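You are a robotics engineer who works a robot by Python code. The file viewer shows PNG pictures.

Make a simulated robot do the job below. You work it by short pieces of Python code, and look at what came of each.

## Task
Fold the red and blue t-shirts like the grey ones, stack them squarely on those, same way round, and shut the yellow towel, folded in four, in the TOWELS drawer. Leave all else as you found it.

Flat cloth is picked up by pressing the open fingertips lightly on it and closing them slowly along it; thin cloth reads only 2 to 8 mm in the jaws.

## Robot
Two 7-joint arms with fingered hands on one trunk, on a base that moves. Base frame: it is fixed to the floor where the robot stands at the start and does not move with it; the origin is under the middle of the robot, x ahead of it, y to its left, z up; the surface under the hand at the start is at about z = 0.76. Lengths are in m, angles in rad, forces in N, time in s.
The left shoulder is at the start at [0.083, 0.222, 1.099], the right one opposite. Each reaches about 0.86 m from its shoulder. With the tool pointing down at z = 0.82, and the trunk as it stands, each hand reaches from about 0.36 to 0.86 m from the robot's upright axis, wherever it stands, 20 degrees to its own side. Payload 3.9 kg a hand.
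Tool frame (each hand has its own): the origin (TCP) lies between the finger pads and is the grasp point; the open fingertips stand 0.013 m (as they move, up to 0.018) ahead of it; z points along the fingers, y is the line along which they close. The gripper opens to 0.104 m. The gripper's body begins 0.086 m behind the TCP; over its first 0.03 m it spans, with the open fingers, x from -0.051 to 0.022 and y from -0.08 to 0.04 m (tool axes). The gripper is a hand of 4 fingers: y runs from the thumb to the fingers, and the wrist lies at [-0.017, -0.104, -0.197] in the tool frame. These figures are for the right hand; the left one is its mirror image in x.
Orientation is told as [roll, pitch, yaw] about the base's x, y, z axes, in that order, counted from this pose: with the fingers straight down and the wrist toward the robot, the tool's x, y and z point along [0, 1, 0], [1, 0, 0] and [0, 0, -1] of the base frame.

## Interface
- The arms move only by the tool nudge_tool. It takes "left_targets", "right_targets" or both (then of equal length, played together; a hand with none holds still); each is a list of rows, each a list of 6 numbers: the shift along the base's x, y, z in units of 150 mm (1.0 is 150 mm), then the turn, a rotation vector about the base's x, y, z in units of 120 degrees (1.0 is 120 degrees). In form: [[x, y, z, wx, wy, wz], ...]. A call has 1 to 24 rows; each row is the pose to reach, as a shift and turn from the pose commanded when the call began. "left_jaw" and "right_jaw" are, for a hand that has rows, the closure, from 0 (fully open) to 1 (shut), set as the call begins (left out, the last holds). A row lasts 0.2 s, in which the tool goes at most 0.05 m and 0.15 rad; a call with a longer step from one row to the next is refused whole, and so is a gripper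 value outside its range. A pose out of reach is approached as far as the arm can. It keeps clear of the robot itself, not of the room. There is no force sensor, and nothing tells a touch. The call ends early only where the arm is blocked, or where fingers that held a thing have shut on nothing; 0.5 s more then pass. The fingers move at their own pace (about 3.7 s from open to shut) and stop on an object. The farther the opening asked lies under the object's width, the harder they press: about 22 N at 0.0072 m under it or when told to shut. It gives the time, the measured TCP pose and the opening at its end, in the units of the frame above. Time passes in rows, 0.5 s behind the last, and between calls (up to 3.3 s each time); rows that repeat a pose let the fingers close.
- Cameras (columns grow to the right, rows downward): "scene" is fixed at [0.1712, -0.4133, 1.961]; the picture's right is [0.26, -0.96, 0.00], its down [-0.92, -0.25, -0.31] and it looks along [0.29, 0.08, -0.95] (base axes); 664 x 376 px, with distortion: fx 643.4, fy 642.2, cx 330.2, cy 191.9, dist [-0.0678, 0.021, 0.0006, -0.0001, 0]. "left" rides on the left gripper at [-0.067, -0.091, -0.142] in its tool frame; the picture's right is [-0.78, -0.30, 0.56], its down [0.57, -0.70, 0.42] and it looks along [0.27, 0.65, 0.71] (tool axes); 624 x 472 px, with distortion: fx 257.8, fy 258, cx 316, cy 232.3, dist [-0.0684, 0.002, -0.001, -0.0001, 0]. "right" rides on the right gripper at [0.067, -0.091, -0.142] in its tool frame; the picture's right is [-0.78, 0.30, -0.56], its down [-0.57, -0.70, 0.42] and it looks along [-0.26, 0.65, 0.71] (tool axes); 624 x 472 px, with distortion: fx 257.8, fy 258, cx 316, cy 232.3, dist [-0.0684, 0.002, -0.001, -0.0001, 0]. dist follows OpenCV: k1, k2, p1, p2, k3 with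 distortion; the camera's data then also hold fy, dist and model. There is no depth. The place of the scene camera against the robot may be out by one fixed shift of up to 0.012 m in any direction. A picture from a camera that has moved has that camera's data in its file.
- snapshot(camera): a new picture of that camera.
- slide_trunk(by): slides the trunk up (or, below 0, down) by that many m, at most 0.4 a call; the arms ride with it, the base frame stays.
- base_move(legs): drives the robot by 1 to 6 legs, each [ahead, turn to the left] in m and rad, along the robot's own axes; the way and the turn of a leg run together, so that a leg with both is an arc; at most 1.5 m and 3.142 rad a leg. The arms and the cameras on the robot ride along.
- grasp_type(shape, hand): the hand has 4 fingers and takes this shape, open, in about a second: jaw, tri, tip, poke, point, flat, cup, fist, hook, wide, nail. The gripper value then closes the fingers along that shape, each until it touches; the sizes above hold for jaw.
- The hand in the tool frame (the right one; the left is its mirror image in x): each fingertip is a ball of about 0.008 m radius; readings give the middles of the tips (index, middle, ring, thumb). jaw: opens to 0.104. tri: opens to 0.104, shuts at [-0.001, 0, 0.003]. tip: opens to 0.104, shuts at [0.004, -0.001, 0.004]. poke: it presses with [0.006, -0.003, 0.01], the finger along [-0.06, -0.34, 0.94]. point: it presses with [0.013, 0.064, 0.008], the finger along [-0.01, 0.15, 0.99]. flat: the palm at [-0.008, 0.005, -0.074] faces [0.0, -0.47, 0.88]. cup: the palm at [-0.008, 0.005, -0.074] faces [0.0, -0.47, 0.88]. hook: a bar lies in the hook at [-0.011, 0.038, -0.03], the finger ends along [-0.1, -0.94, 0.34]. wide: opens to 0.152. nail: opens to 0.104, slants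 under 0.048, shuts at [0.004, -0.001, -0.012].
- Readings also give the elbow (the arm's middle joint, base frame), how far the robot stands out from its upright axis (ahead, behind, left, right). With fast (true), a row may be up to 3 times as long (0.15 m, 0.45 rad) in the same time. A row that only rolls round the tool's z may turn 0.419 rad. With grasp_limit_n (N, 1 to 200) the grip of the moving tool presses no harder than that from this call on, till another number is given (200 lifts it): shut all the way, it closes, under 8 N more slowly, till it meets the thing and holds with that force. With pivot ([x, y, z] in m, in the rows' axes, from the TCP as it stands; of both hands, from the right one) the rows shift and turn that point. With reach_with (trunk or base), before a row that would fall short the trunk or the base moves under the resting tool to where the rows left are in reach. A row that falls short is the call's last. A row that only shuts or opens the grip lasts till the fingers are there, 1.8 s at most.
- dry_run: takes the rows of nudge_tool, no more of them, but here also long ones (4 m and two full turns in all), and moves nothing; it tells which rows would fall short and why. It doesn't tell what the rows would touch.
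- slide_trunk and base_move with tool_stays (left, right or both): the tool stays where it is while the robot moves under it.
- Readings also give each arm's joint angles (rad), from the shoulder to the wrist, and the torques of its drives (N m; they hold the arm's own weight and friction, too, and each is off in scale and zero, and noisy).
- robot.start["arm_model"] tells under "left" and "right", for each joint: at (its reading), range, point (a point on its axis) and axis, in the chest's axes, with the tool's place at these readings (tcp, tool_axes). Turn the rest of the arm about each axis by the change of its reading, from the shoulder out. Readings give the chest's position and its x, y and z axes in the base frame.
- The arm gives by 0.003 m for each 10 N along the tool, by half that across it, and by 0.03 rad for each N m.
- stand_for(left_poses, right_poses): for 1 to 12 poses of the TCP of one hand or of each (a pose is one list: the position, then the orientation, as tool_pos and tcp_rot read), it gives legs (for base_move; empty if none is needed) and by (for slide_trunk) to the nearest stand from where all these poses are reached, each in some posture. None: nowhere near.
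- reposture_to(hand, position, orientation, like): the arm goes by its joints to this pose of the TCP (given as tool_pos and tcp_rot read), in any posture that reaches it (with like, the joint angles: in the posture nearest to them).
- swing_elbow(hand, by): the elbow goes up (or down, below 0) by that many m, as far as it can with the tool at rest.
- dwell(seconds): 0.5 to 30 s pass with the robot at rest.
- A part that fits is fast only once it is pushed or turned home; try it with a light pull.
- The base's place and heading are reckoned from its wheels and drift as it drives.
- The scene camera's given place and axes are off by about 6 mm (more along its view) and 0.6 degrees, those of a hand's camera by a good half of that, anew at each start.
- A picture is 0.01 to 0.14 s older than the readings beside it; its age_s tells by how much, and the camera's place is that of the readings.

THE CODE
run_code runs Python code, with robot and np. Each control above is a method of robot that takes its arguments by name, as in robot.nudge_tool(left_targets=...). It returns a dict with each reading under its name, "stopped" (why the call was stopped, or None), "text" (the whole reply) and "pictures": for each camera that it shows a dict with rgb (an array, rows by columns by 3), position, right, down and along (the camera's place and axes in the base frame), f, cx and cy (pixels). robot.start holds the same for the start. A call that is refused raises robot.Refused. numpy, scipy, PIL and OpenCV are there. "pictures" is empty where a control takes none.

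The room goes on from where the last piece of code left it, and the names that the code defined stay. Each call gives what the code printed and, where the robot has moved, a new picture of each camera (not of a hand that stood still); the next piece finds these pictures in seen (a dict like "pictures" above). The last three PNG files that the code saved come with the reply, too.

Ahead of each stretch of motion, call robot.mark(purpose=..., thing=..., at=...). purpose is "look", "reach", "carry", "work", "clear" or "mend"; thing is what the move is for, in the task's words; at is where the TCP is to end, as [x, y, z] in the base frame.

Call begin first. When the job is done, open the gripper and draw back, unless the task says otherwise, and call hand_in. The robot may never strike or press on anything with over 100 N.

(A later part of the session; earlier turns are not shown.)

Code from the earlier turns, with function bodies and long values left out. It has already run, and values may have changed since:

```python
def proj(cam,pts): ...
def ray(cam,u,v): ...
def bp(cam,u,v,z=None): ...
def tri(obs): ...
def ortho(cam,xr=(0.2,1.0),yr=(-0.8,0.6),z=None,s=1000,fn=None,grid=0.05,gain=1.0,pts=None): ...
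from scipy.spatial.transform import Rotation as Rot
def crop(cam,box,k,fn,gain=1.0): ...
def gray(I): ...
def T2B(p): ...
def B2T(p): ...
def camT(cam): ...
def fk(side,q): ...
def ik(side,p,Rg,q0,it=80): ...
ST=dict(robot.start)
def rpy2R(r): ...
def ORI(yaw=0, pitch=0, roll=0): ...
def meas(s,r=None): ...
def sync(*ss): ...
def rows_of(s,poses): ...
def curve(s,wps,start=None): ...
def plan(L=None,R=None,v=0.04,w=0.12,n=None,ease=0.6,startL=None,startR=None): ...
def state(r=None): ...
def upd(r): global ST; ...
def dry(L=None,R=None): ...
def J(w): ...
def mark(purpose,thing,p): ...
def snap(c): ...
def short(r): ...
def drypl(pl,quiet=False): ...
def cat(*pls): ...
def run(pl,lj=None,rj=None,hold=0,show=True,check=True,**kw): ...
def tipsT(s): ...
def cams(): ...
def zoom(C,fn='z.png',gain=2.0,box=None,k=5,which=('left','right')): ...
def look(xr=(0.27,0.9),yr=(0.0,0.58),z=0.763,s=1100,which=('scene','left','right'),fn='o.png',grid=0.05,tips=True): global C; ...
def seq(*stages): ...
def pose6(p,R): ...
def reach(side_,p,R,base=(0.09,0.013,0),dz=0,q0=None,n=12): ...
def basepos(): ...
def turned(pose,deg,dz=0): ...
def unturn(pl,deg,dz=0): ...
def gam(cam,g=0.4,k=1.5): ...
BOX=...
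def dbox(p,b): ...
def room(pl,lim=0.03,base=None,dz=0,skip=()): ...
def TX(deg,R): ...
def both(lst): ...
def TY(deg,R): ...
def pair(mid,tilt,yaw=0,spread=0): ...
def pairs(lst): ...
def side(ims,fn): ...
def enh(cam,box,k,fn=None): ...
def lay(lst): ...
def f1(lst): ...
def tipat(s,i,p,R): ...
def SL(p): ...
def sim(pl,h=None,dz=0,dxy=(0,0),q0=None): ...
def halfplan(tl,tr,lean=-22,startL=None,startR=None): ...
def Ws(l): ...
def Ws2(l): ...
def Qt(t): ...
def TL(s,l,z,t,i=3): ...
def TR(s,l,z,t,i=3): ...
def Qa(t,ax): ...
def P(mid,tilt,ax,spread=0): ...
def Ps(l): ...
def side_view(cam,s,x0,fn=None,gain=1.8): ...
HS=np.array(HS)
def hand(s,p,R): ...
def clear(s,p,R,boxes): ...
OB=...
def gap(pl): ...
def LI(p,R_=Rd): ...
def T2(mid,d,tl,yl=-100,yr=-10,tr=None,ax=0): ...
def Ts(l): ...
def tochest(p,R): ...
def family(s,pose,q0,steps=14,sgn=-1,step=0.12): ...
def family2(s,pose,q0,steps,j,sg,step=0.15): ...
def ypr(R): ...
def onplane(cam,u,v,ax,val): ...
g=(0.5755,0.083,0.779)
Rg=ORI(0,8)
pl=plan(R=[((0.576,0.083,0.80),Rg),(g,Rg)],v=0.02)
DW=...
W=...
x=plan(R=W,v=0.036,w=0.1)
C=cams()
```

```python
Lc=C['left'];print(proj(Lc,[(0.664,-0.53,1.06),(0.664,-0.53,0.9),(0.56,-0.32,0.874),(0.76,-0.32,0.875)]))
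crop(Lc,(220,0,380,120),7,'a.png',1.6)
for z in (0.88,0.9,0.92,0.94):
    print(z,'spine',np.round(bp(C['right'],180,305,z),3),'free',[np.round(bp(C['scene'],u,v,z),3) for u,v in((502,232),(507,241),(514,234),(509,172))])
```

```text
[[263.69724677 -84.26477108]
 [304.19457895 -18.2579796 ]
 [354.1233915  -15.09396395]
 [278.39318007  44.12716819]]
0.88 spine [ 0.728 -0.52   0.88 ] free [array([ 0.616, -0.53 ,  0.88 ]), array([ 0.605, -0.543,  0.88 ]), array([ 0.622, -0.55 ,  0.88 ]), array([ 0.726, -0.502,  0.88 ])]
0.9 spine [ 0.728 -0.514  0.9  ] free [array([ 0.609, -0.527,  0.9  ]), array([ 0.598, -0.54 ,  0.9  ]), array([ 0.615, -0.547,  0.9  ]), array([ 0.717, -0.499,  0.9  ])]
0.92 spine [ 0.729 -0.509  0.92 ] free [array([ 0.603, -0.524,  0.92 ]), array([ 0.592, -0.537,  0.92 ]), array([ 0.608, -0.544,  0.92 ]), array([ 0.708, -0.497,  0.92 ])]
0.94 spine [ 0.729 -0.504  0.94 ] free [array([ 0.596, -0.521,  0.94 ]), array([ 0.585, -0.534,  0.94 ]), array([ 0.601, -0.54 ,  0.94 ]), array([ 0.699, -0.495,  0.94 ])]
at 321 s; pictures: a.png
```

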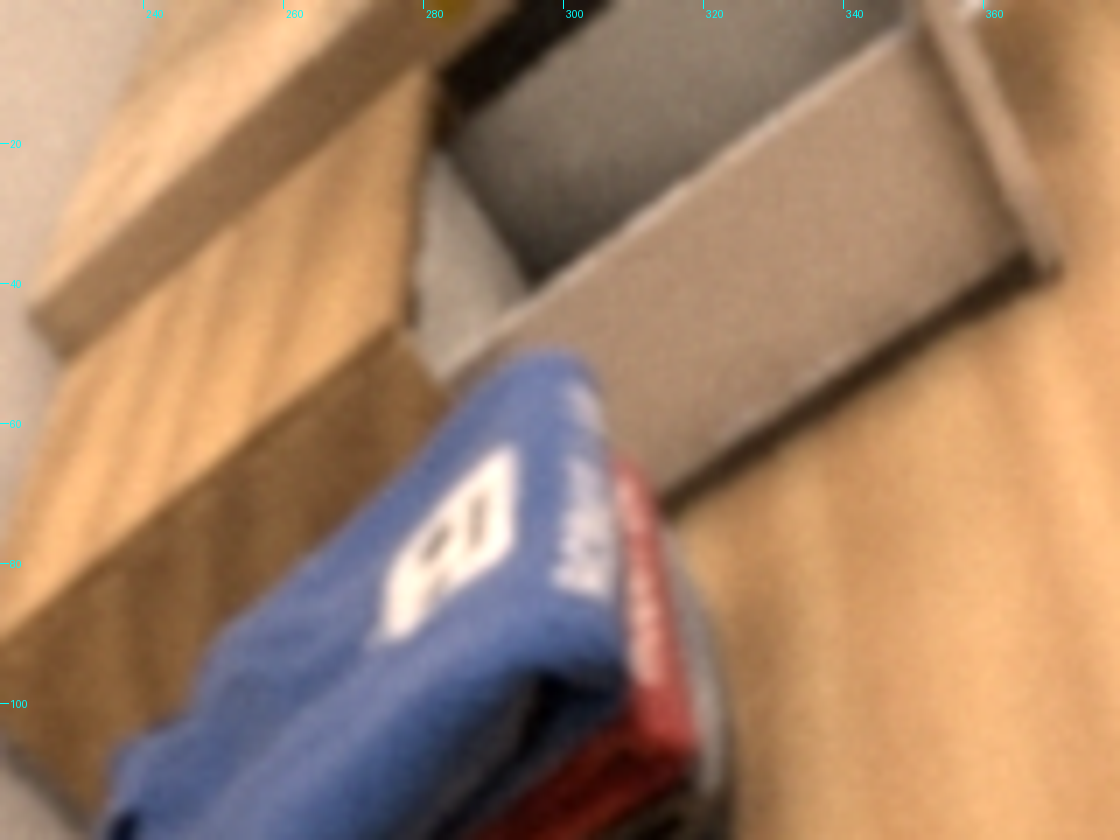

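```python
print(tri([(C['left'],284,1),(C['right'],178,305)]))
A0=0.665
x=plan(R=[((A0,-0.543,1.02),ORI(-90)),((A0,-0.546,0.98),ORI(-90)),((A0,-0.536,0.955),ORI(-90,1)),((A0,-0.495,0.937),ORI(-90,3)),((A0,-0.445,0.895),ORI(-90,3))],v=0.022)
room(x,skip=('drawer',))
run(x)
C=cams()
side([crop(C['scene'],(370,100,600,300),4,None,1.3),crop(C['right'],(100,130,440,472),3,None,1.6)],'a.png')
```

```text
(array([ 0.73094521, -0.51334943,  0.89970096]), [array([ 0.2, -0.2]), array([-0.8, -0.2])])
rows 12
left at [0.6605 0.3006 0.9098] None err mm [ 0.5  0.6 -0.2] w 0.0288 elbow [0.327 0.473 1.244] 
   q [1.311, 1.607, -1.543, 1.731, 2.363, -0.857, -1.115] tq [9.14, 6.07, 7.17, -2.27, 0.05, 0.23, 0.01] 
   tips [[-0.0079, 0.022, 0.0041], [0.0114, 0.0225, 0.0036], [0.0313, 0.0216, 0.0002], [0.0001, -0.0226, 0.0029]]
right at [ 0.6656 -0.4447  0.8955] None err mm [0.6 0.3 0.5] w 0.0 elbow [ 0.332 -0.449  1.183] 
   q [1.241, 1.168, -1.51, 1.621, 1.021, -1.621, 2.269] tq [15.22, 7.46, 8.19, -1.18, -1.37, -0.53, 0.12] 
   tips [[0.0062, 0.004, 0.0025], [-0.0106, 0.0114, 0.0048], [-0.03, 0.0033, 0.0008], [-0.0074, -0.0127, 0.0026]]
t 324.8 stopped None chest [0.0887, -0.0068, 1.1733] base [0.0877, -0.0057, -0.278]
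at 325 s; pictures: scene, right, a.png
```

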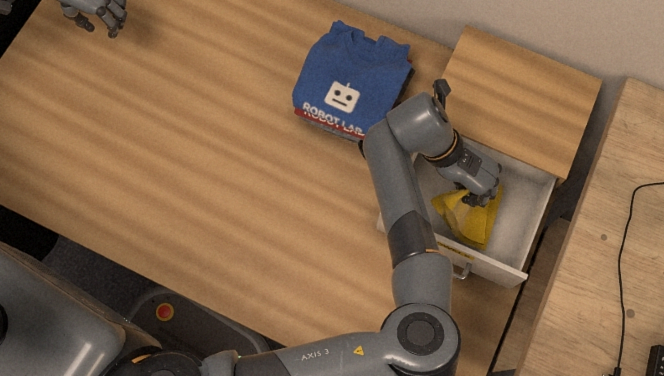

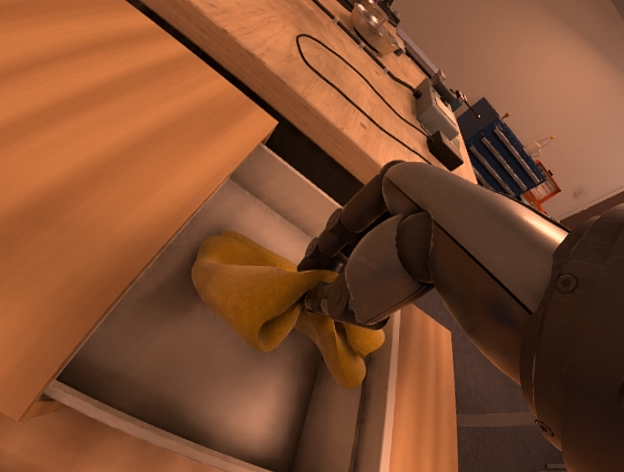

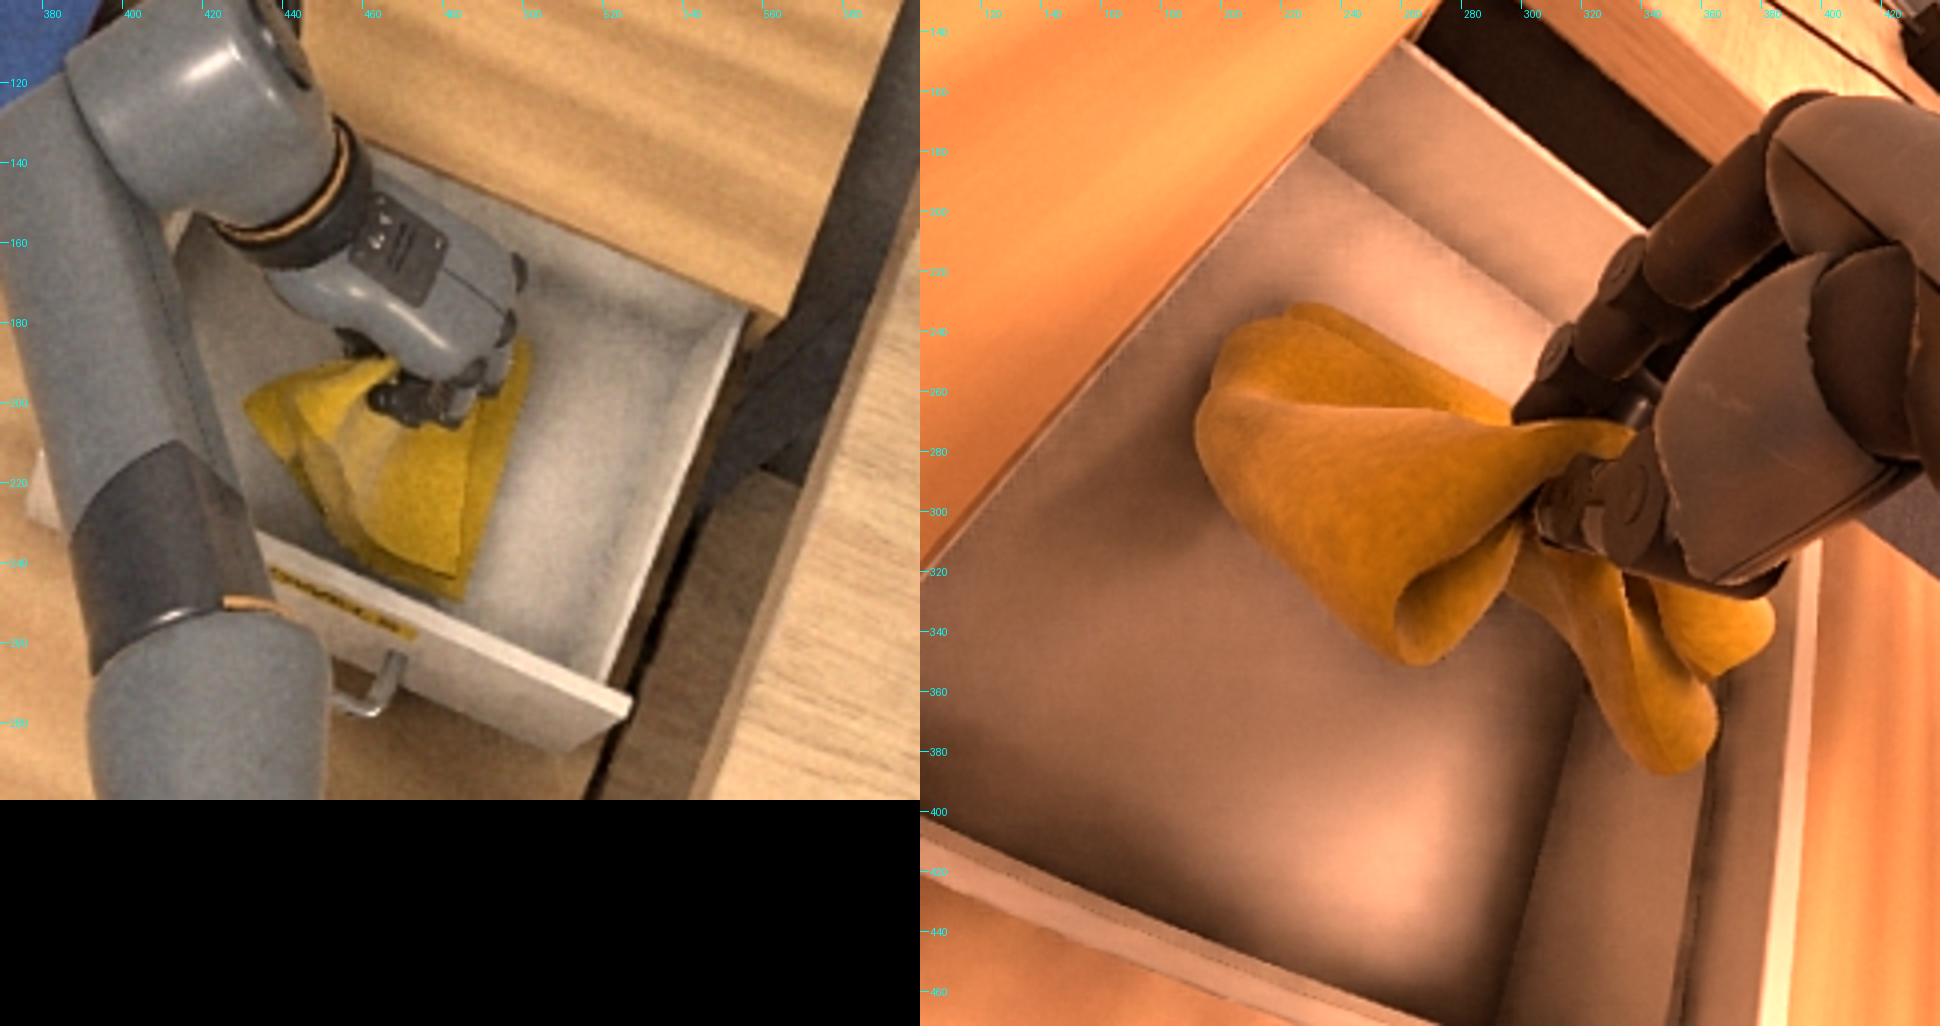

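```python
S=C['scene'];Rc=C['right']
for z in(0.775,0.785,0.795):
    print(z,[np.round(bp(S,u,v,z),3) for u,v in((485,249),(502,187),(484,243))],[np.round(bp(Rc,u,v,z),3) for u,v in((228,231),(285,262),(222,236))])
# right wall: top inner edge and floor line
for z in(0.85,0.86): print('wall top',np.round(bp(Rc,260,144,z),3),np.round(bp(Rc,340,206,z),3),'left wall',np.round(bp(Rc,100,401,z),3),np.round(bp(Rc,270,470,z),3))
for z in(0.77,0.775,0.78,0.785): print('floor line',z,np.round(bp(Rc,231,178,z),3),np.round(bp(Rc,310,237,z),3),'front',np.round(bp(Rc,320,358,z),3),np.round(bp(Rc,293,468,z),3))
print(tri([(S,431,201),(Rc,350,385)]))
side([ortho(C[c],xr=(0.53,0.8),yr=(-0.62,-0.3),z=0.785,s=2500,gain=1.4,pts=tipsT('right'),grid=0.02) for c in('scene','right')],'o.png')
```

```text
0.775 [array([ 0.608, -0.527,  0.775]), array([ 0.738, -0.512,  0.775]), array([ 0.618, -0.521,  0.775])] [array([ 0.734, -0.521,  0.775]), array([ 0.656, -0.53 ,  0.775]), array([ 0.736, -0.511,  0.775])]
0.785 [array([ 0.605, -0.526,  0.785]), array([ 0.734, -0.511,  0.785]), array([ 0.615, -0.52 ,  0.785])] [array([ 0.734, -0.514,  0.785]), array([ 0.659, -0.523,  0.785]), array([ 0.736, -0.505,  0.785])]
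0.795 [array([ 0.602, -0.524,  0.795]), array([ 0.729, -0.51 ,  0.795]), array([ 0.612, -0.519,  0.795])] [array([ 0.734, -0.508,  0.795]), array([ 0.662, -0.516,  0.795]), array([ 0.736, -0.498,  0.795])]
wall top [ 0.761 -0.588  0.85 ] [ 0.645 -0.59   0.85 ] left wall [ 0.737 -0.34   0.85 ] [ 0.632 -0.341  0.85 ]
wall top [ 0.76  -0.575  0.86 ] [ 0.65  -0.577  0.86 ] left wall [ 0.737 -0.341  0.86 ] [ 0.638 -0.341  0.86 ]
floor line 0.77 [ 0.771 -0.597  0.77 ] [ 0.636 -0.595  0.77 ] front [ 0.569 -0.449  0.77 ] [ 0.566 -0.345  0.77 ]
floor line 0.775 [ 0.771 -0.592  0.775] [ 0.638 -0.59   0.775] front [ 0.572 -0.447  0.775] [ 0.569 -0.345  0.775]
floor line 0.78 [ 0.77  -0.587  0.78 ] [ 0.64  -0.585  0.78 ] front [ 0.575 -0.445  0.78 ] [ 0.572 -0.345  0.78 ]
floor line 0.785 [ 0.769 -0.582  0.785] [ 0.642 -0.58   0.785] front [ 0.578 -0.443  0.785] [ 0.576 -0.345  0.785]
(array([ 0.61352638, -0.39640834,  0.88642214]), [array([0.5, 0.1]), array([-0.1,  1.3])])
at 325 s; pictures: o.png
```

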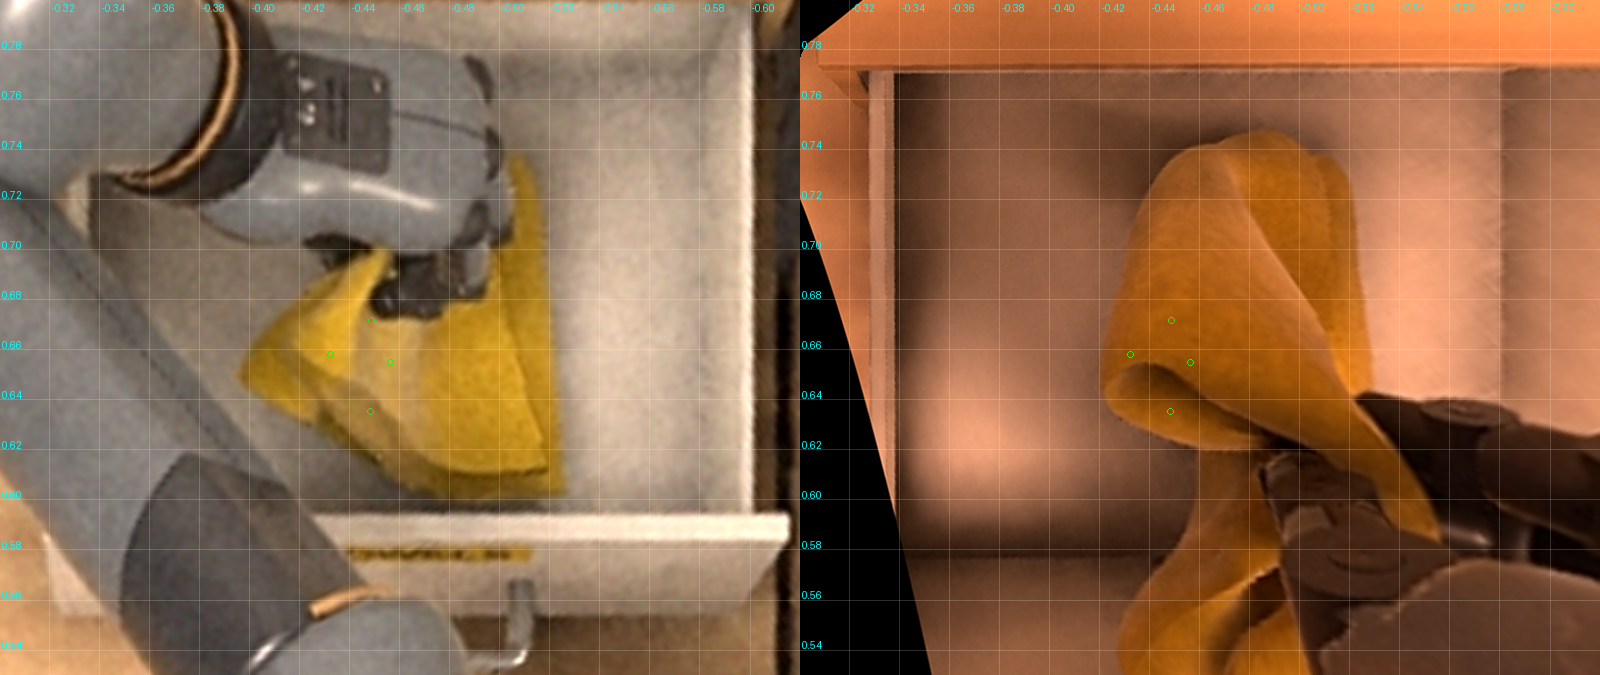

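```python
Y=-94
x=seq(dict(R=[((A0,-0.485,0.935),ORI(-91,2)),((A0,-0.525,0.966),ORI(-93,0)),((A0,-0.569,0.968),ORI(Y,0))],v=0.022),
      dict(R=[((A0,-0.569,0.955),ORI(Y,1)),((A0,-0.532,0.936),ORI(Y,3)),((A0,-0.482,0.895),ORI(-92,3))],v=0.018))
print(len(x['right']));room(x,skip=('drawer',))
print(min(min(clear('right',p,R,DW).values()) for p,R in x['right']))
mark('mend','yellow towel',(A0,-0.482,0.895))
run(x)
C=cams()
side([ortho(C[c],xr=(0.53,0.8),yr=(-0.62,-0.3),z=0.785,s=2500,gain=1.4,pts=tipsT('right'),grid=0.02) for c in('scene','right')],'o.png')
```

```text
16
0.052
rows 16
left at [0.6604 0.3007 0.9095] None err mm [ 0.4  0.7 -0.5] w 0.0288 elbow [0.327 0.473 1.244] 
   q [1.314, 1.607, -1.548, 1.73, 2.365, -0.855, -1.117] tq [9.76, 7.01, 7.3, -2.08, 0.08, 0.2, 0.05] 
   tips [[-0.0079, 0.022, 0.0041], [0.0114, 0.0225, 0.0036], [0.0313, 0.0216, 0.0002], [0.0001, -0.0226, 0.0029]]
right at [ 0.6657 -0.4805  0.8955] None err mm [0.7 1.5 0.5] w 0.0 elbow [ 0.326 -0.453  1.183] 
   q [1.227, 1.189, -1.51, 1.553, 1.023, -1.587, 2.227] tq [16.0, 7.71, 8.01, -1.5, -1.42, -0.55, 0.14] 
   tips [[0.0062, 0.004, 0.0025], [-0.0106, 0.0114, 0.0048], [-0.03, 0.0033, 0.0008], [-0.0074, -0.0127, 0.0026]]
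t 328.4 stopped None chest [0.0888, -0.0067, 1.1737] base [0.0877, -0.0057, -0.278]
at 329 s; pictures: scene, right, o.png
```

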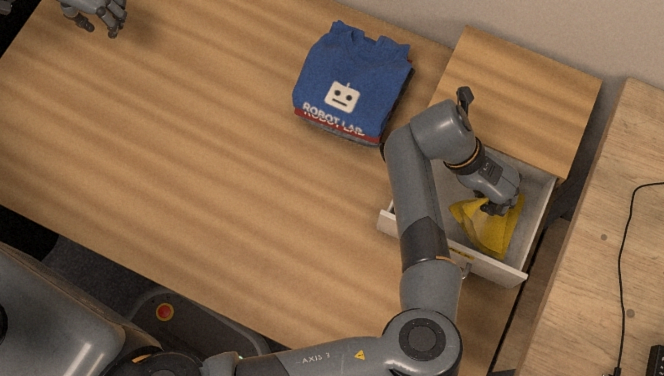

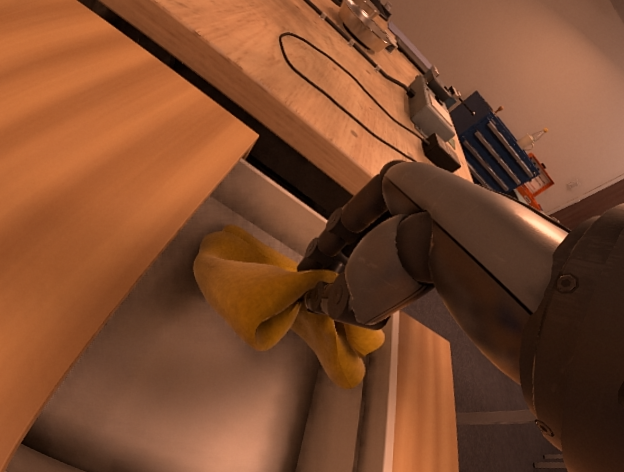

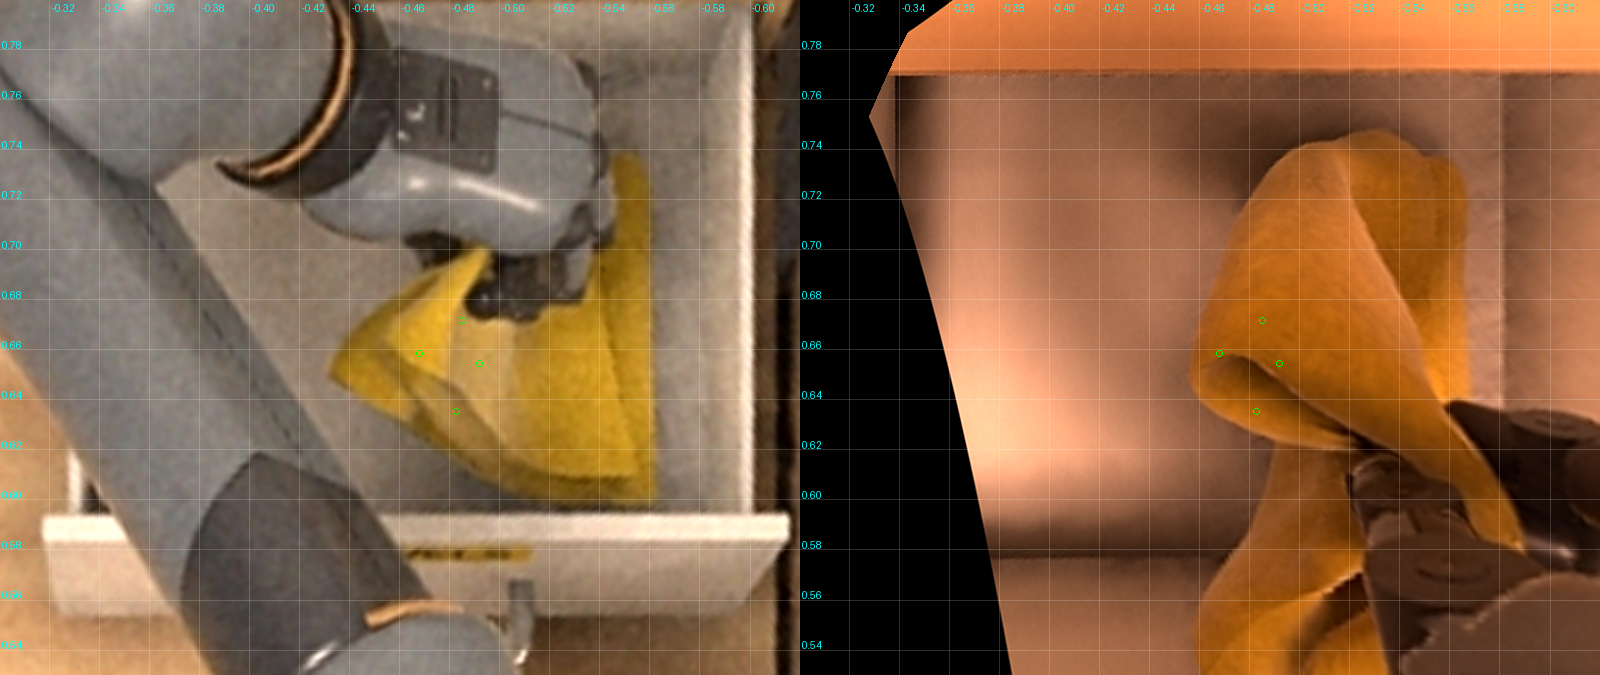

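```python
x=plan(R=[((A0,-0.442,0.853),ORI(-91,0)),((A0,-0.413,0.815),ORI(-90,-6))],v=0.02)
y=seq(dict(R=[((A0,-0.402,0.822),ORI(-90,-10))],n=5,ease=0.2,startR=x['right'][-1]),
      dict(R=[((A0,-0.396,0.85),ORI(-90,-10)),((0.66,-0.396,0.90),ORI(-86,-6)),((0.64,-0.40,0.945),ORI(-75,0))],v=0.028))
z=cat(x,y);print(drypl(z));room(z,skip=('drawer',))
print([min(clear('right',p,R,DW).items(),key=lambda t:t[1]) for p,R in z['right']])
```

```text
True
[('front', 0.053), ('front', 0.052), ('front', 0.052), ('front', 0.051), ('lw', 0.043), ('lw', 0.033), ('lw', 0.027), ('lw', 0.026), ('lw', 0.025), ('lw', 0.024), ('lw', 0.023), ('lw', 0.022), ('lw', 0.021), ('lw', 0.024), ('lw', 0.033), ('lw', 0.051), ('front', 0.065), ('front', 0.072)]
at 329 s; pictures: scene
```

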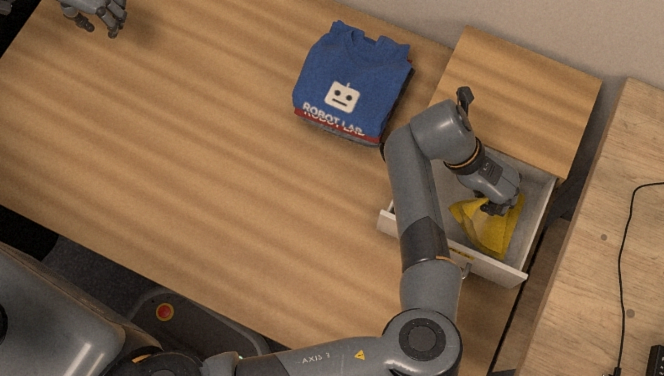

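```python
mark('carry','yellow towel',(A0,-0.413,0.815))
run(x,show=False)
mark('clear','yellow towel',(0.64,-0.40,0.945))
run(y,rj=J(0.038))
C=cams()
side([ortho(C[c],xr=(0.53,0.8),yr=(-0.62,-0.3),z=0.795,s=2500,gain=1.4,grid=0.02) for c in('scene','right')],'o.png')
```

```text
rows 11
left at [0.6604 0.3003 0.9099] None err mm [ 0.4  0.3 -0.1] w 0.0288 elbow [0.327 0.473 1.243] 
   q [1.316, 1.609, -1.546, 1.731, 2.365, -0.859, -1.114] tq [9.32, 6.87, 7.21, -1.84, -0.06, 0.3, 0.05] 
   tips [[-0.0079, 0.022, 0.0041], [0.0114, 0.0225, 0.0036], [0.0313, 0.0216, 0.0002], [0.0001, -0.0226, 0.0029]]
right at [ 0.64   -0.3987  0.9453] None err mm [0.  1.3 0.3] w 0.0387 elbow [ 0.296 -0.471  1.211] 
   q [1.276, 1.337, -1.447, 1.93, 1.023, -1.609, 2.136] tq [14.39, 5.88, 8.5, -1.42, -1.37, -0.49, 0.03] 
   tips [[0.0086, 0.0263, 0.0036], [-0.0102, 0.0266, 0.0041], [-0.0316, 0.027, 0.0007], [-0.0006, -0.0274, 0.0028]]
t 333.0 stopped None chest [0.0887, -0.0067, 1.172] base [0.0877, -0.0057, -0.278]
at 333 s; pictures: scene, right, o.png
```

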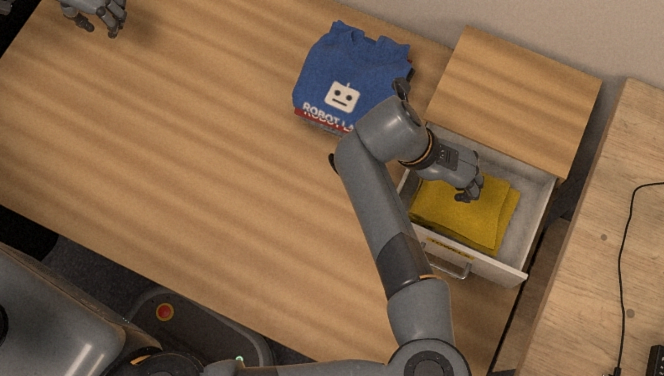

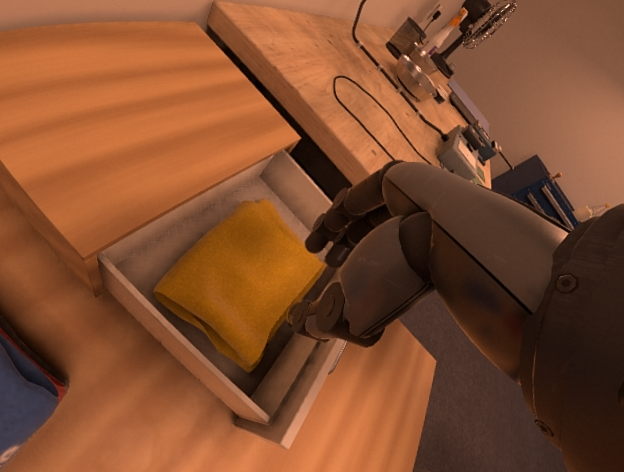

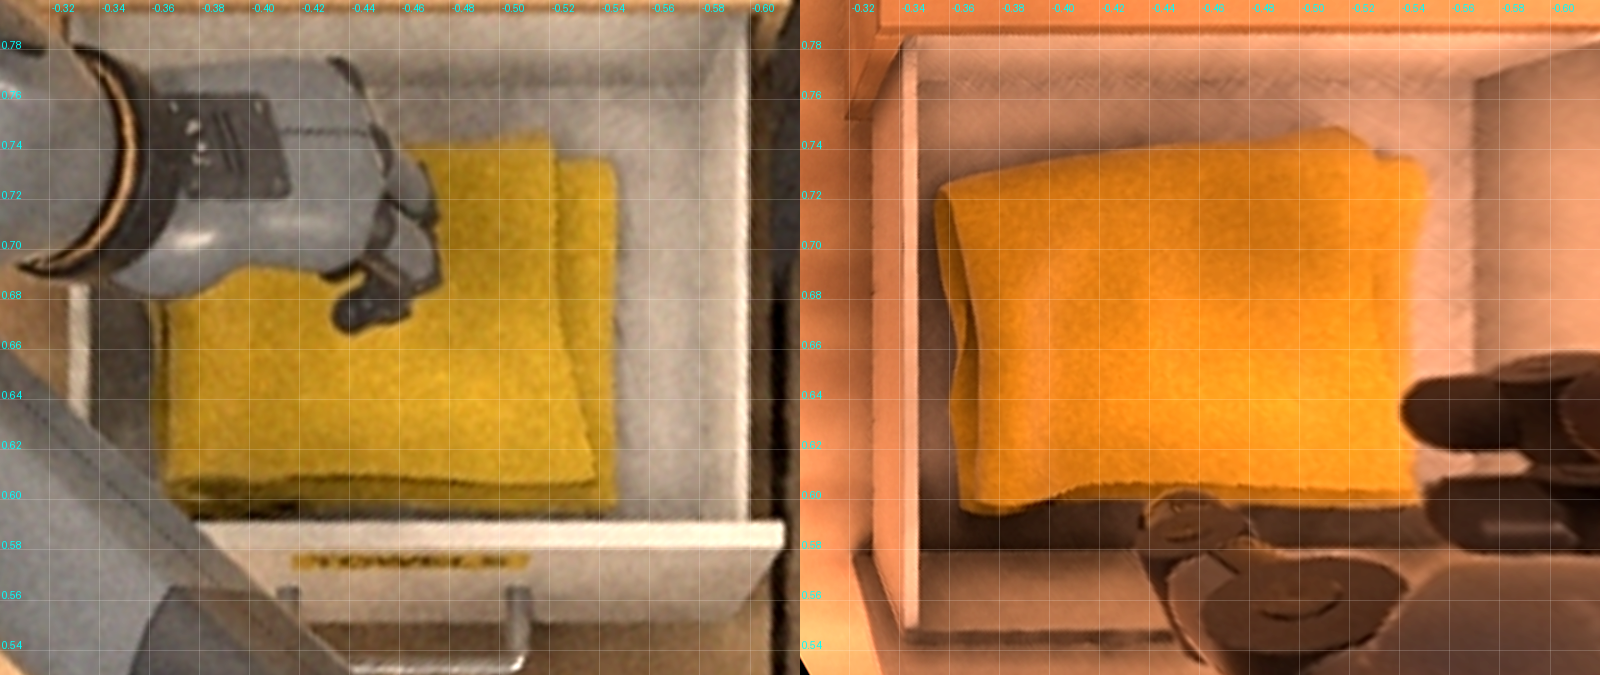

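```python
S0=dict(C['scene']);S0['rgb']=robot.start['pictures']['scene']['rgb']
side([crop(S0,(400,90,590,220),5,None,1.3),crop(C['scene'],(360,170,550,300),5,None,1.3)],'a.png')
side([ortho(c,xr=(0.5,0.8),yr=(-0.62,-0.3),z=0.874,s=2500,gain=1.3,grid=0.02) for c in(S0,C['scene'])],'o.png')
print(OB);print(HS.round(3))
```

```text
{'handle': ((0.525, -0.513, 0.805), (0.56, -0.407, 0.817)), 'front': ((0.559, -0.599, 0.762), (0.571, -0.319, 0.873)), 'bench': ((0.2, -1.5, 0), (1.0, -0.634, 0.901))}
[[ 0.009  0.023  0.003  0.008]
 [ 0.009  0.037 -0.002  0.008]
 [ 0.009  0.042 -0.015  0.008]
 [ 0.009  0.046 -0.027  0.009]
 [ 0.009  0.043 -0.04   0.01 ]
 [ 0.009  0.039 -0.052  0.01 ]
 [ 0.009  0.035 -0.064  0.011]
 [ 0.009  0.03  -0.076  0.012]
 [-0.011  0.023  0.003  0.008]
 [-0.011  0.037 -0.002  0.008]
 [-0.011  0.042 -0.015  0.008]
 [-0.011  0.046 -0.027  0.009]
 [-0.011  0.043 -0.04   0.01 ]
 [-0.011  0.039 -0.052  0.01 ]
 [-0.011  0.035 -0.064  0.011]
 [-0.011  0.03  -0.076  0.012]
 [-0.032  0.023  0.003  0.008]
 [-0.032  0.037 -0.002  0.008]
 [-0.032  0.042 -0.015  0.008]
 [-0.032  0.046 -0.027  0.009]
 [-0.032  0.043 -0.04   0.01 ]
 [-0.032  0.039 -0.052  0.01 ]
 [-0.032  0.035 -0.064  0.011]
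 [-0.032  0.03  -0.076  0.012]
 [ 0.    -0.023  0.003  0.008]
 [ 0.    -0.032 -0.018  0.009]
 [ 0.    -0.036 -0.033  0.01 ]
 [ 0.    -0.04  -0.048  0.012]
 [ 0.    -0.038 -0.06   0.016]
 [ 0.    -0.035 -0.075  0.02 ]
 [-0.013  0.    -0.095  0.03 ]
 [-0.03   0.    -0.095  0.022]
 [-0.013 -0.04  -0.12   0.036]
 [-0.015 -0.07  -0.16   0.04 ]
 [-0.017 -0.104 -0.197  0.065]
 [ 0.067 -0.091 -0.142  0.025]]
at 333 s; pictures: a.png, o.png
```

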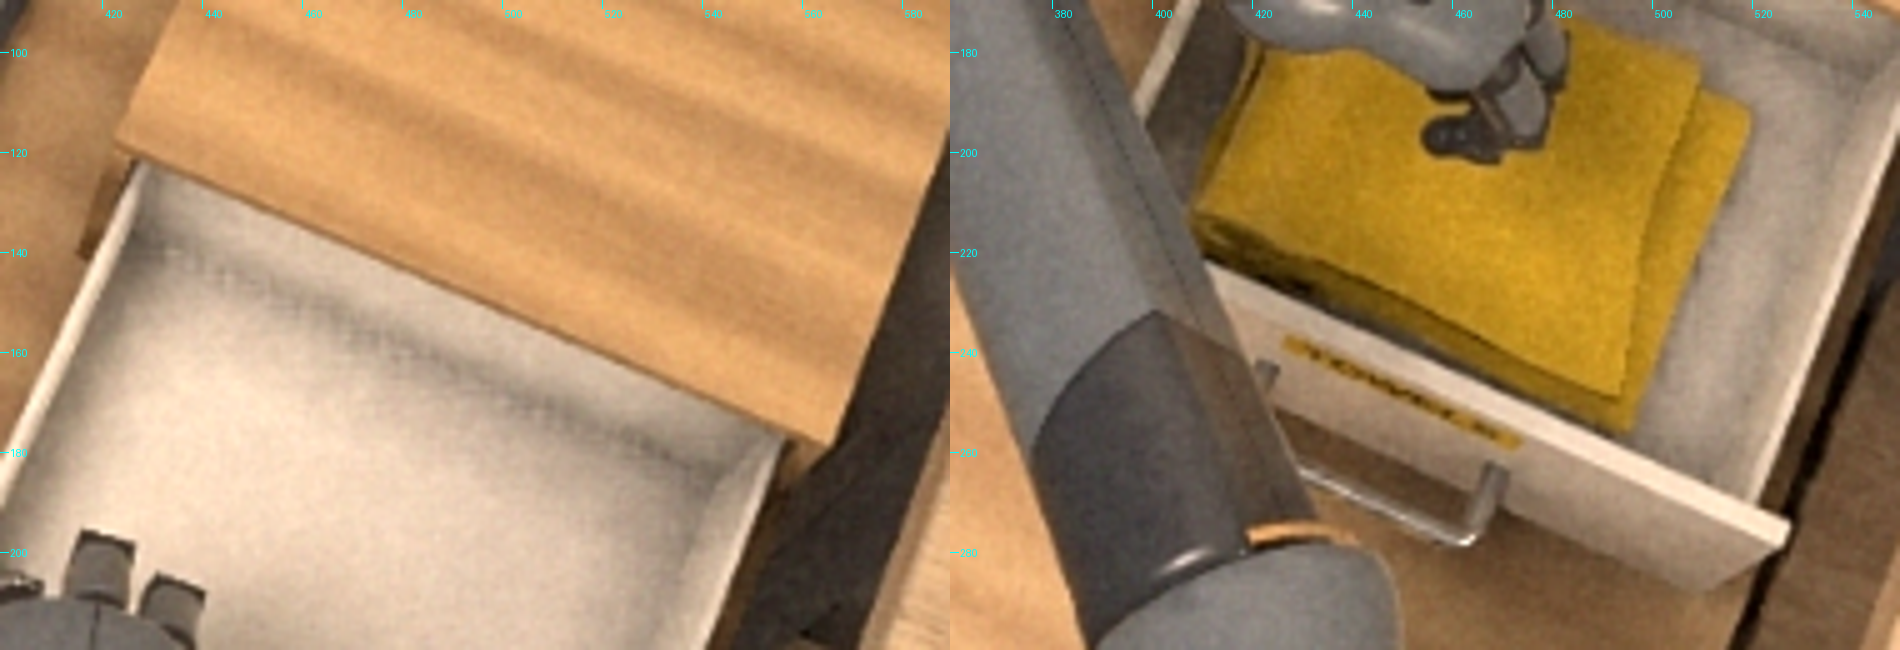

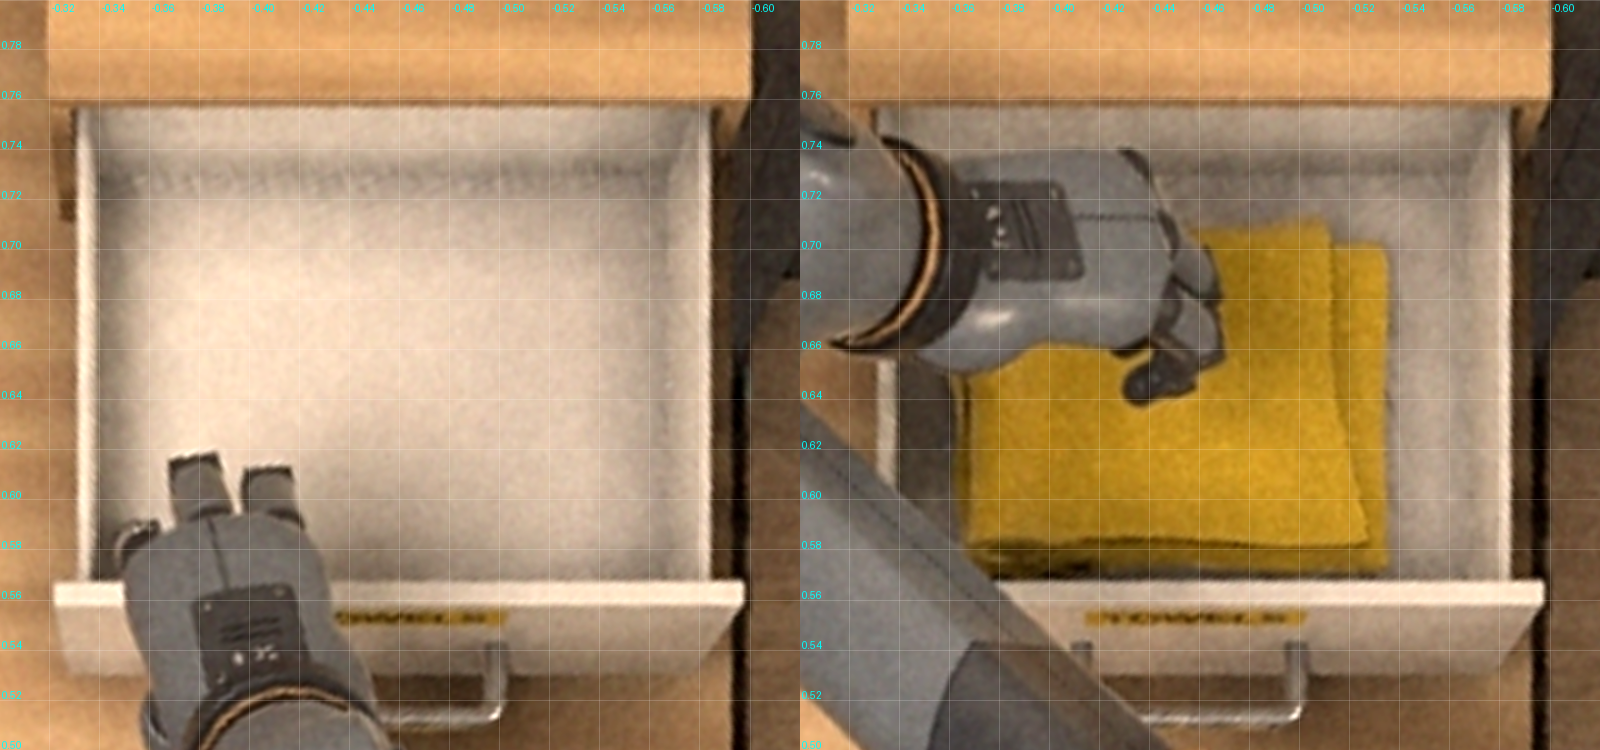

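```python
Rp=ORI(0,35);ZP=0.829;BP=-0.448
x=plan(R=[((0.57,-0.42,0.945),ORI(-48,10)),((0.505,-0.44,0.90),ORI(-20,24)),((0.492,BP,0.85),ORI(-5,32)),((0.508,BP,ZP),Rp)],v=0.035,w=0.12)
y=plan(R=[((0.70,BP,ZP),Rp)],v=0.018,ease=1.2,startR=x['right'][-1])
z=cat(x,y);print(len(x['right']),len(y['right']),drypl(z),sim(z));room(z,skip=('drawer',),lim=0.05)
print([min(clear('right',p,R,{**OB,'lw':DW['lw'],'table':BOX['table']}).items(),key=lambda t:t[1]) for p,R in x['right']])
print(clear('right',(0.517,BP,ZP),Rp,OB))
print(np.round(np.diff([p[0] for p,R in y['right']]),3))
```

```text
14 13 True {'right': {'emax': 0.0085, 'bad': [12, 13, 14, 15, 16, 17, 18, 19, 20, 21, 22, 23, 24, 25, 26], 'elb': 0.506, 'q4': (np.float64(1.36), np.float64(2.42))}}
[('front', 0.07), ('front', 0.067), ('front', 0.064), ('front', 0.059), ('front', 0.057), ('front', 0.057), ('front', 0.056), ('front', 0.047), ('front', 0.039), ('front', 0.035), ('front', 0.029), ('front', 0.027), ('front', 0.026), ('front', 0.014)]
{'handle': 0.015, 'front': 0.005, 'bench': 0.107}
[0.007 0.011 0.016 0.021 0.024 0.025 0.024 0.021 0.016 0.011 0.007 0.005]
at 333 s; pictures: scene
```

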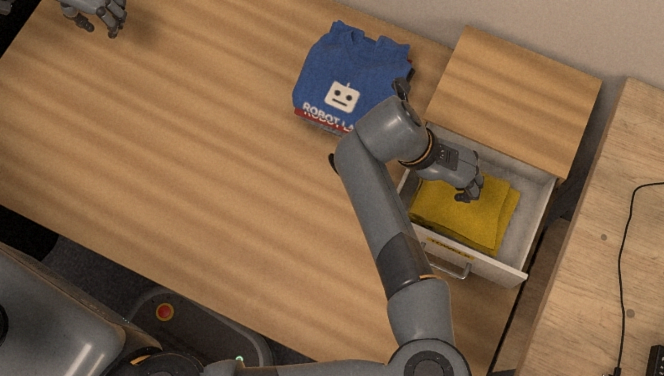

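```python
print([np.round(j['range'],2) for j in robot.start['arm_model']['right']['joints']] if 'joints' in robot.start['arm_model']['right'] else robot.start['arm_model']['right'])
def simq(pl,s='right'):
    c,h=basepos();Rb=Rot.from_euler('z',h,degrees=True).as_matrix();o=np.array([c[0],c[1],ST['chest position'][2]]);q=np.array(ST[s+'_joint angles'])
    for i,(p,R) in enumerate(pl[s]):
        q,e,pts=ik(s,Rb.T@(np.array(p)-o),Rb.T@R,q,it=40)
        if i%2==0:print(i,np.round(q,2),round(e,4),np.round((pts@Rb.T+o)[3],2))
simq(z)
print(robot.dry_run(right_targets=rows_of('right',x['right']+[y['right'][5],y['right'][-1]]))['text'])
```

```text
{'at': [-0.35221, 1.06605, 0.71611, 2.30104, 1.22348, -1.49278, 0.27105], 'range': [[-1.15192, 2.96706], [-0.40143, 2.56563], [-2.56563, 2.56563], [0.03491, 2.51327], [-2.86234, 2.86234], [-2.00713, 2.00713], [-3.00197, 3.00197]], 'point': [[0.0699, -0.1533, 0.0001], [0.0628, -0.2225, 0.0013], [0.0412, -0.2973, -0.037], [0.0167, -0.4838, -0.1173], [0.1167, -0.4809, -0.0647], [0.318, -0.4763, 0.0654], [0.3513, -0.4763, 0.0216]], 'axis': [[0.0, -0.9553, 0.2957], [-0.9386, 0.102, 0.3295], [-0.2486, -0.8623, -0.4412], [-0.4358, -0.3072, 0.846], [0.8102, 0.2754, 0.5174], [0.2202, -0.9611, 0.1667], [0.6047, 0.0004, -0.7964]], 'slides': [False, False, False, False, False, False, False], 'tcp': [0.4231, -0.4597, -0.1308], 'tool_axes': [[-0.0072, 1.0, -0.005], [1.0, 0.0072, 0.0037], [0.0037, -0.005, -1.0]]}
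0 [ 1.26  1.39 -1.46  2.    0.97 -1.57  2.11] 0.0 [ 0.28 -0.48  1.21]
2 [ 1.22  1.52 -1.49  2.15  0.83 -1.47  2.05] 0.0 [ 0.25 -0.49  1.22]
4 [ 1.15  1.7  -1.53  2.31  0.62 -1.31  1.97] 0.0 [ 0.2  -0.5   1.24]
6 [ 1.01  1.93 -1.62  2.42  0.21 -1.01  2.01] 0.0001 [ 0.13 -0.5   1.26]
8 [ 0.86  2.04 -1.74  2.34 -0.44 -0.73  2.32] 0.0003 [ 0.1  -0.49  1.27]
10 [ 0.82  2.01 -1.82  2.13 -1.05 -0.66  2.77] 0.0001 [ 0.11 -0.49  1.27]
12 [-0.4   1.86 -0.59  1.94 -1.32 -0.68  2.97] 0.0039 [ 0.11 -0.5   1.23]
14 [-0.54  1.58 -0.28  1.83 -1.57 -0.47  2.97] 0.0081 [ 0.07 -0.5   1.17]
16 [-0.43  1.56 -0.35  1.8  -1.56 -0.43  2.97] 0.0067 [ 0.08 -0.5   1.16]
18 [-0.22  1.51 -0.49  1.72 -1.56 -0.36  2.97] 0.0045 [ 0.1  -0.51  1.14]
20 [ 0.04  1.44 -0.65  1.6  -1.56 -0.29  2.97] 0.0032 [ 0.13 -0.5   1.12]
22 [ 0.24  1.36 -0.77  1.48 -1.56 -0.23  2.97] 0.004 [ 0.17 -0.5   1.1 ]
24 [ 0.35  1.31 -0.83  1.4  -1.56 -0.2   2.97] 0.0054 [ 0.19 -0.49  1.09]
26 [ 0.39  1.29 -0.86  1.36 -1.56 -0.19  2.97] 0.0063 [ 0.2  -0.49  1.09]
every row is in reach
right fingertips at the last pose, as now bent (base frame): [[0.637, -0.559, 0.842], [0.633, -0.578, 0.842], [0.627, -0.599, 0.845], [0.59, -0.56, 0.811]]
at 333 s; pictures: scene
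```

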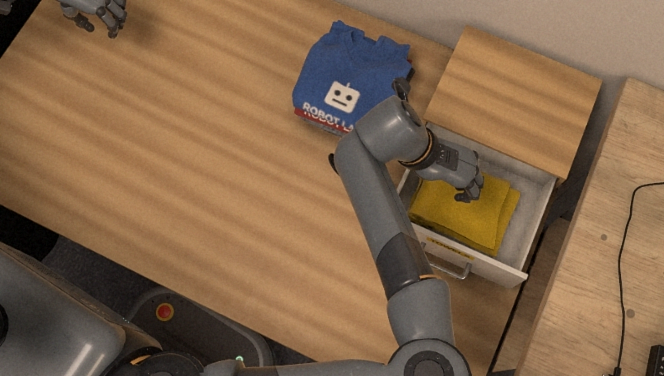

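```python
def simQ(pl,s='right'):
    c,h=basepos();Rb=Rot.from_euler('z',h,degrees=True).as_matrix();o=np.array([c[0],c[1],ST['chest position'][2]]);q=np.array(ST[s+'_joint angles']);Q=[];E=[];EL=[]
    for i,(p,R) in enumerate(pl[s]):
        q,e,pts=ik(s,Rb.T@(np.array(p)-o),Rb.T@R,q,it=40);Q.append(q);E.append(e);EL.append((pts@Rb.T+o)[3])
    return np.array(Q),np.array(E),np.array(EL)
for yaw,pit,rol in((0,15,0),(0,22,0),(15,22,0),(20,30,0),(-15,20,0),(-25,25,0),(0,25,-15),(0,25,15),(10,25,-15),(-20,30,-20)):
    Rp=ORI(yaw,pit,rol)
    x=plan(R=[((0.58,-0.41,0.945),ORI((-75+yaw)/2,2,rol*0.4)),((0.51,-0.43,0.905),ORI(yaw-8,pit*0.5,rol*0.8)),((0.49,BP,0.855),ORI(yaw,pit*0.9,rol)),((0.503,BP,0.832),Rp)],v=0.035,w=0.12)
    y=plan(R=[((0.70,BP,0.832),Rp)],v=0.018,ease=1.2,startR=x['right'][-1]);z=cat(x,y)
    Q,E,EL=simQ(z);n=len(x['right'])
    print((yaw,pit,rol),n,drypl(z,True),E.max().round(4),'maxstep',np.abs(np.diff(Q,axis=0)).max().round(2),Q[n-1].round(2),Q[-1].round(2),EL[n-1].round(2))
```

```text
(0, 15, 0) 15 True 0.0043 maxstep 0.84 [ 0.88  1.92 -1.75  1.94 -1.3  -0.23  2.97] [ 0.98  1.41 -1.63  1.45 -0.32 -0.08  2.09] [ 0.13 -0.5   1.25]
(0, 22, 0) 15 True 0.0081 maxstep 1.67 [-0.02  1.89 -0.88  1.93 -1.3  -0.4   2.97] [ 0.63  1.37 -1.18  1.4  -0.81 -0.07  2.39] [ 0.12 -0.5   1.24]
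(15, 22, 0) 17 True 0.0069 maxstep 1.56 [ 1.64  1.93 -2.54  2.13  1.61  0.36 -0.2 ] [ 1.54  1.3  -2.34  1.58  1.77  0.39  0.13] [ 0.13 -0.5   1.26]
(20, 30, 0) 19 True 0.0031 maxstep 1.42 [ 1.5   1.84 -2.54  2.04  1.35  0.66 -0.01] [ 1.44  1.28 -2.35  1.51  1.59  0.63  0.25] [ 0.15 -0.5   1.25]
(-15, 20, 0) 12 True 0.0003 maxstep 0.41 [ 0.85  1.89 -1.85  2.09 -0.77 -0.6   2.56] [ 1.09  1.41 -1.81  1.6  -0.22 -0.47  2.21] [ 0.13 -0.5   1.24]
(-25, 25, 0) 11 True 0.0003 maxstep 0.34 [ 0.75  1.82 -1.79  2.16 -0.62 -0.9   2.49] [ 0.99  1.36 -1.7   1.66 -0.17 -0.74  2.2 ] [ 0.14 -0.51  1.23]
(0, 25, -15) 15 True 0.0003 maxstep 0.38 [ 0.83  1.86 -1.87  2.07 -0.92 -0.73  2.4 ] [ 1.04  1.4  -1.78  1.58 -0.49 -0.53  2.16] [ 0.14 -0.5   1.24]
(0, 25, 15) 15 True 0.0235 maxstep 2.05 [ 1.56  1.88 -2.54  2.1   1.6   0.53  0.09] [ 1.49  1.29 -2.33  1.56  1.83  0.5   0.34] [ 0.14 -0.5   1.25]
(10, 25, -15) 17 True 0.0003 maxstep 0.52 [ 1.02  1.88 -2.02  1.97 -1.29 -0.58  2.68] [ 1.15  1.41 -1.89  1.44 -1.03 -0.34  2.66] [ 0.14 -0.5   1.25]
(-20, 30, -20) 12 True 0.0002 maxstep 0.27 [ 0.76  1.65 -1.82  2.19 -0.47 -1.3   2.14] [ 0.98  1.23 -1.69  1.65 -0.13 -1.1   1.93] [ 0.18 -0.51  1.19]
at 333 s; pictures: scene
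```

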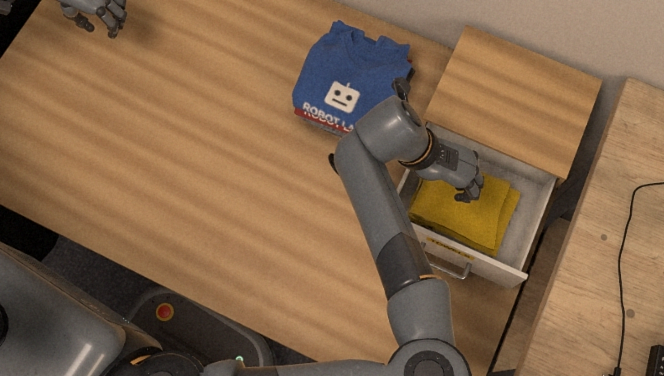

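```python
Rp=ORI(-6,28,-18);ZP=0.833;BP=-0.455
x=plan(R=[((0.575,-0.415,0.945),ORI(-48,6,-7)),((0.507,-0.44,0.905),ORI(-20,18,-14)),((0.492,BP,0.857),ORI(-9,26,-17)),((0.504,BP,ZP),Rp)],v=0.035,w=0.12)
y=plan(R=[((0.697,BP,ZP),Rp)],v=0.018,ease=1.2,startR=x['right'][-1]);z=cat(x,y)
Q,E,EL=simQ(z);n=len(x['right'])
print(n,drypl(z),E.max().round(4),np.abs(np.diff(Q,axis=0)).max().round(2),Q[n-1].round(2),Q[-1].round(2),EL[n-1].round(2))
room(z,skip=('drawer',),lim=0.05)
print([min(clear('right',p,R,{**OB,'lw':DW['lw'],'table':BOX['table']}).items(),key=lambda t:t[1]) for p,R in x['right']])
for a in(0.504,0.51,0.515):print(a,clear('right',(a,BP,ZP),Rp,OB))
Pn=hand('right',(0.515,BP,ZP),Rp);i=np.argsort(-(Pn[:,0]+HS[:,3]))[:6];print(np.c_[Pn[i],Pn[i,0]+HS[i,3]].round(3))
```

```text
13 True 0.0002 0.27 [ 0.76  1.8  -1.83  2.11 -0.77 -0.93  2.29] [ 0.98  1.37 -1.72  1.63 -0.37 -0.74  2.04] [ 0.15 -0.51  1.22]
  near: {('right', 'knuck', 'cab'): (0.048, 25)}
[('front', 0.071), ('front', 0.069), ('front', 0.065), ('front', 0.06), ('front', 0.059), ('front', 0.057), ('front', 0.054), ('front', 0.043), ('front', 0.037), ('front', 0.03), ('front', 0.025), ('front', 0.023), ('front', 0.013)]
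0.504 {'handle': 0.014, 'front': 0.013, 'bench': 0.138}
0.51 {'handle': 0.014, 'front': 0.007, 'bench': 0.138}
0.515 {'handle': 0.014, 'front': 0.002, 'bench': 0.138}
[[ 0.549 -0.449  0.85   0.557]
 [ 0.548 -0.445  0.863  0.556]
 [ 0.546 -0.441  0.875  0.555]
 [ 0.544 -0.468  0.855  0.552]
 [ 0.543 -0.464  0.868  0.551]
 [ 0.542 -0.46   0.88   0.551]]
at 333 s; pictures: scene
```

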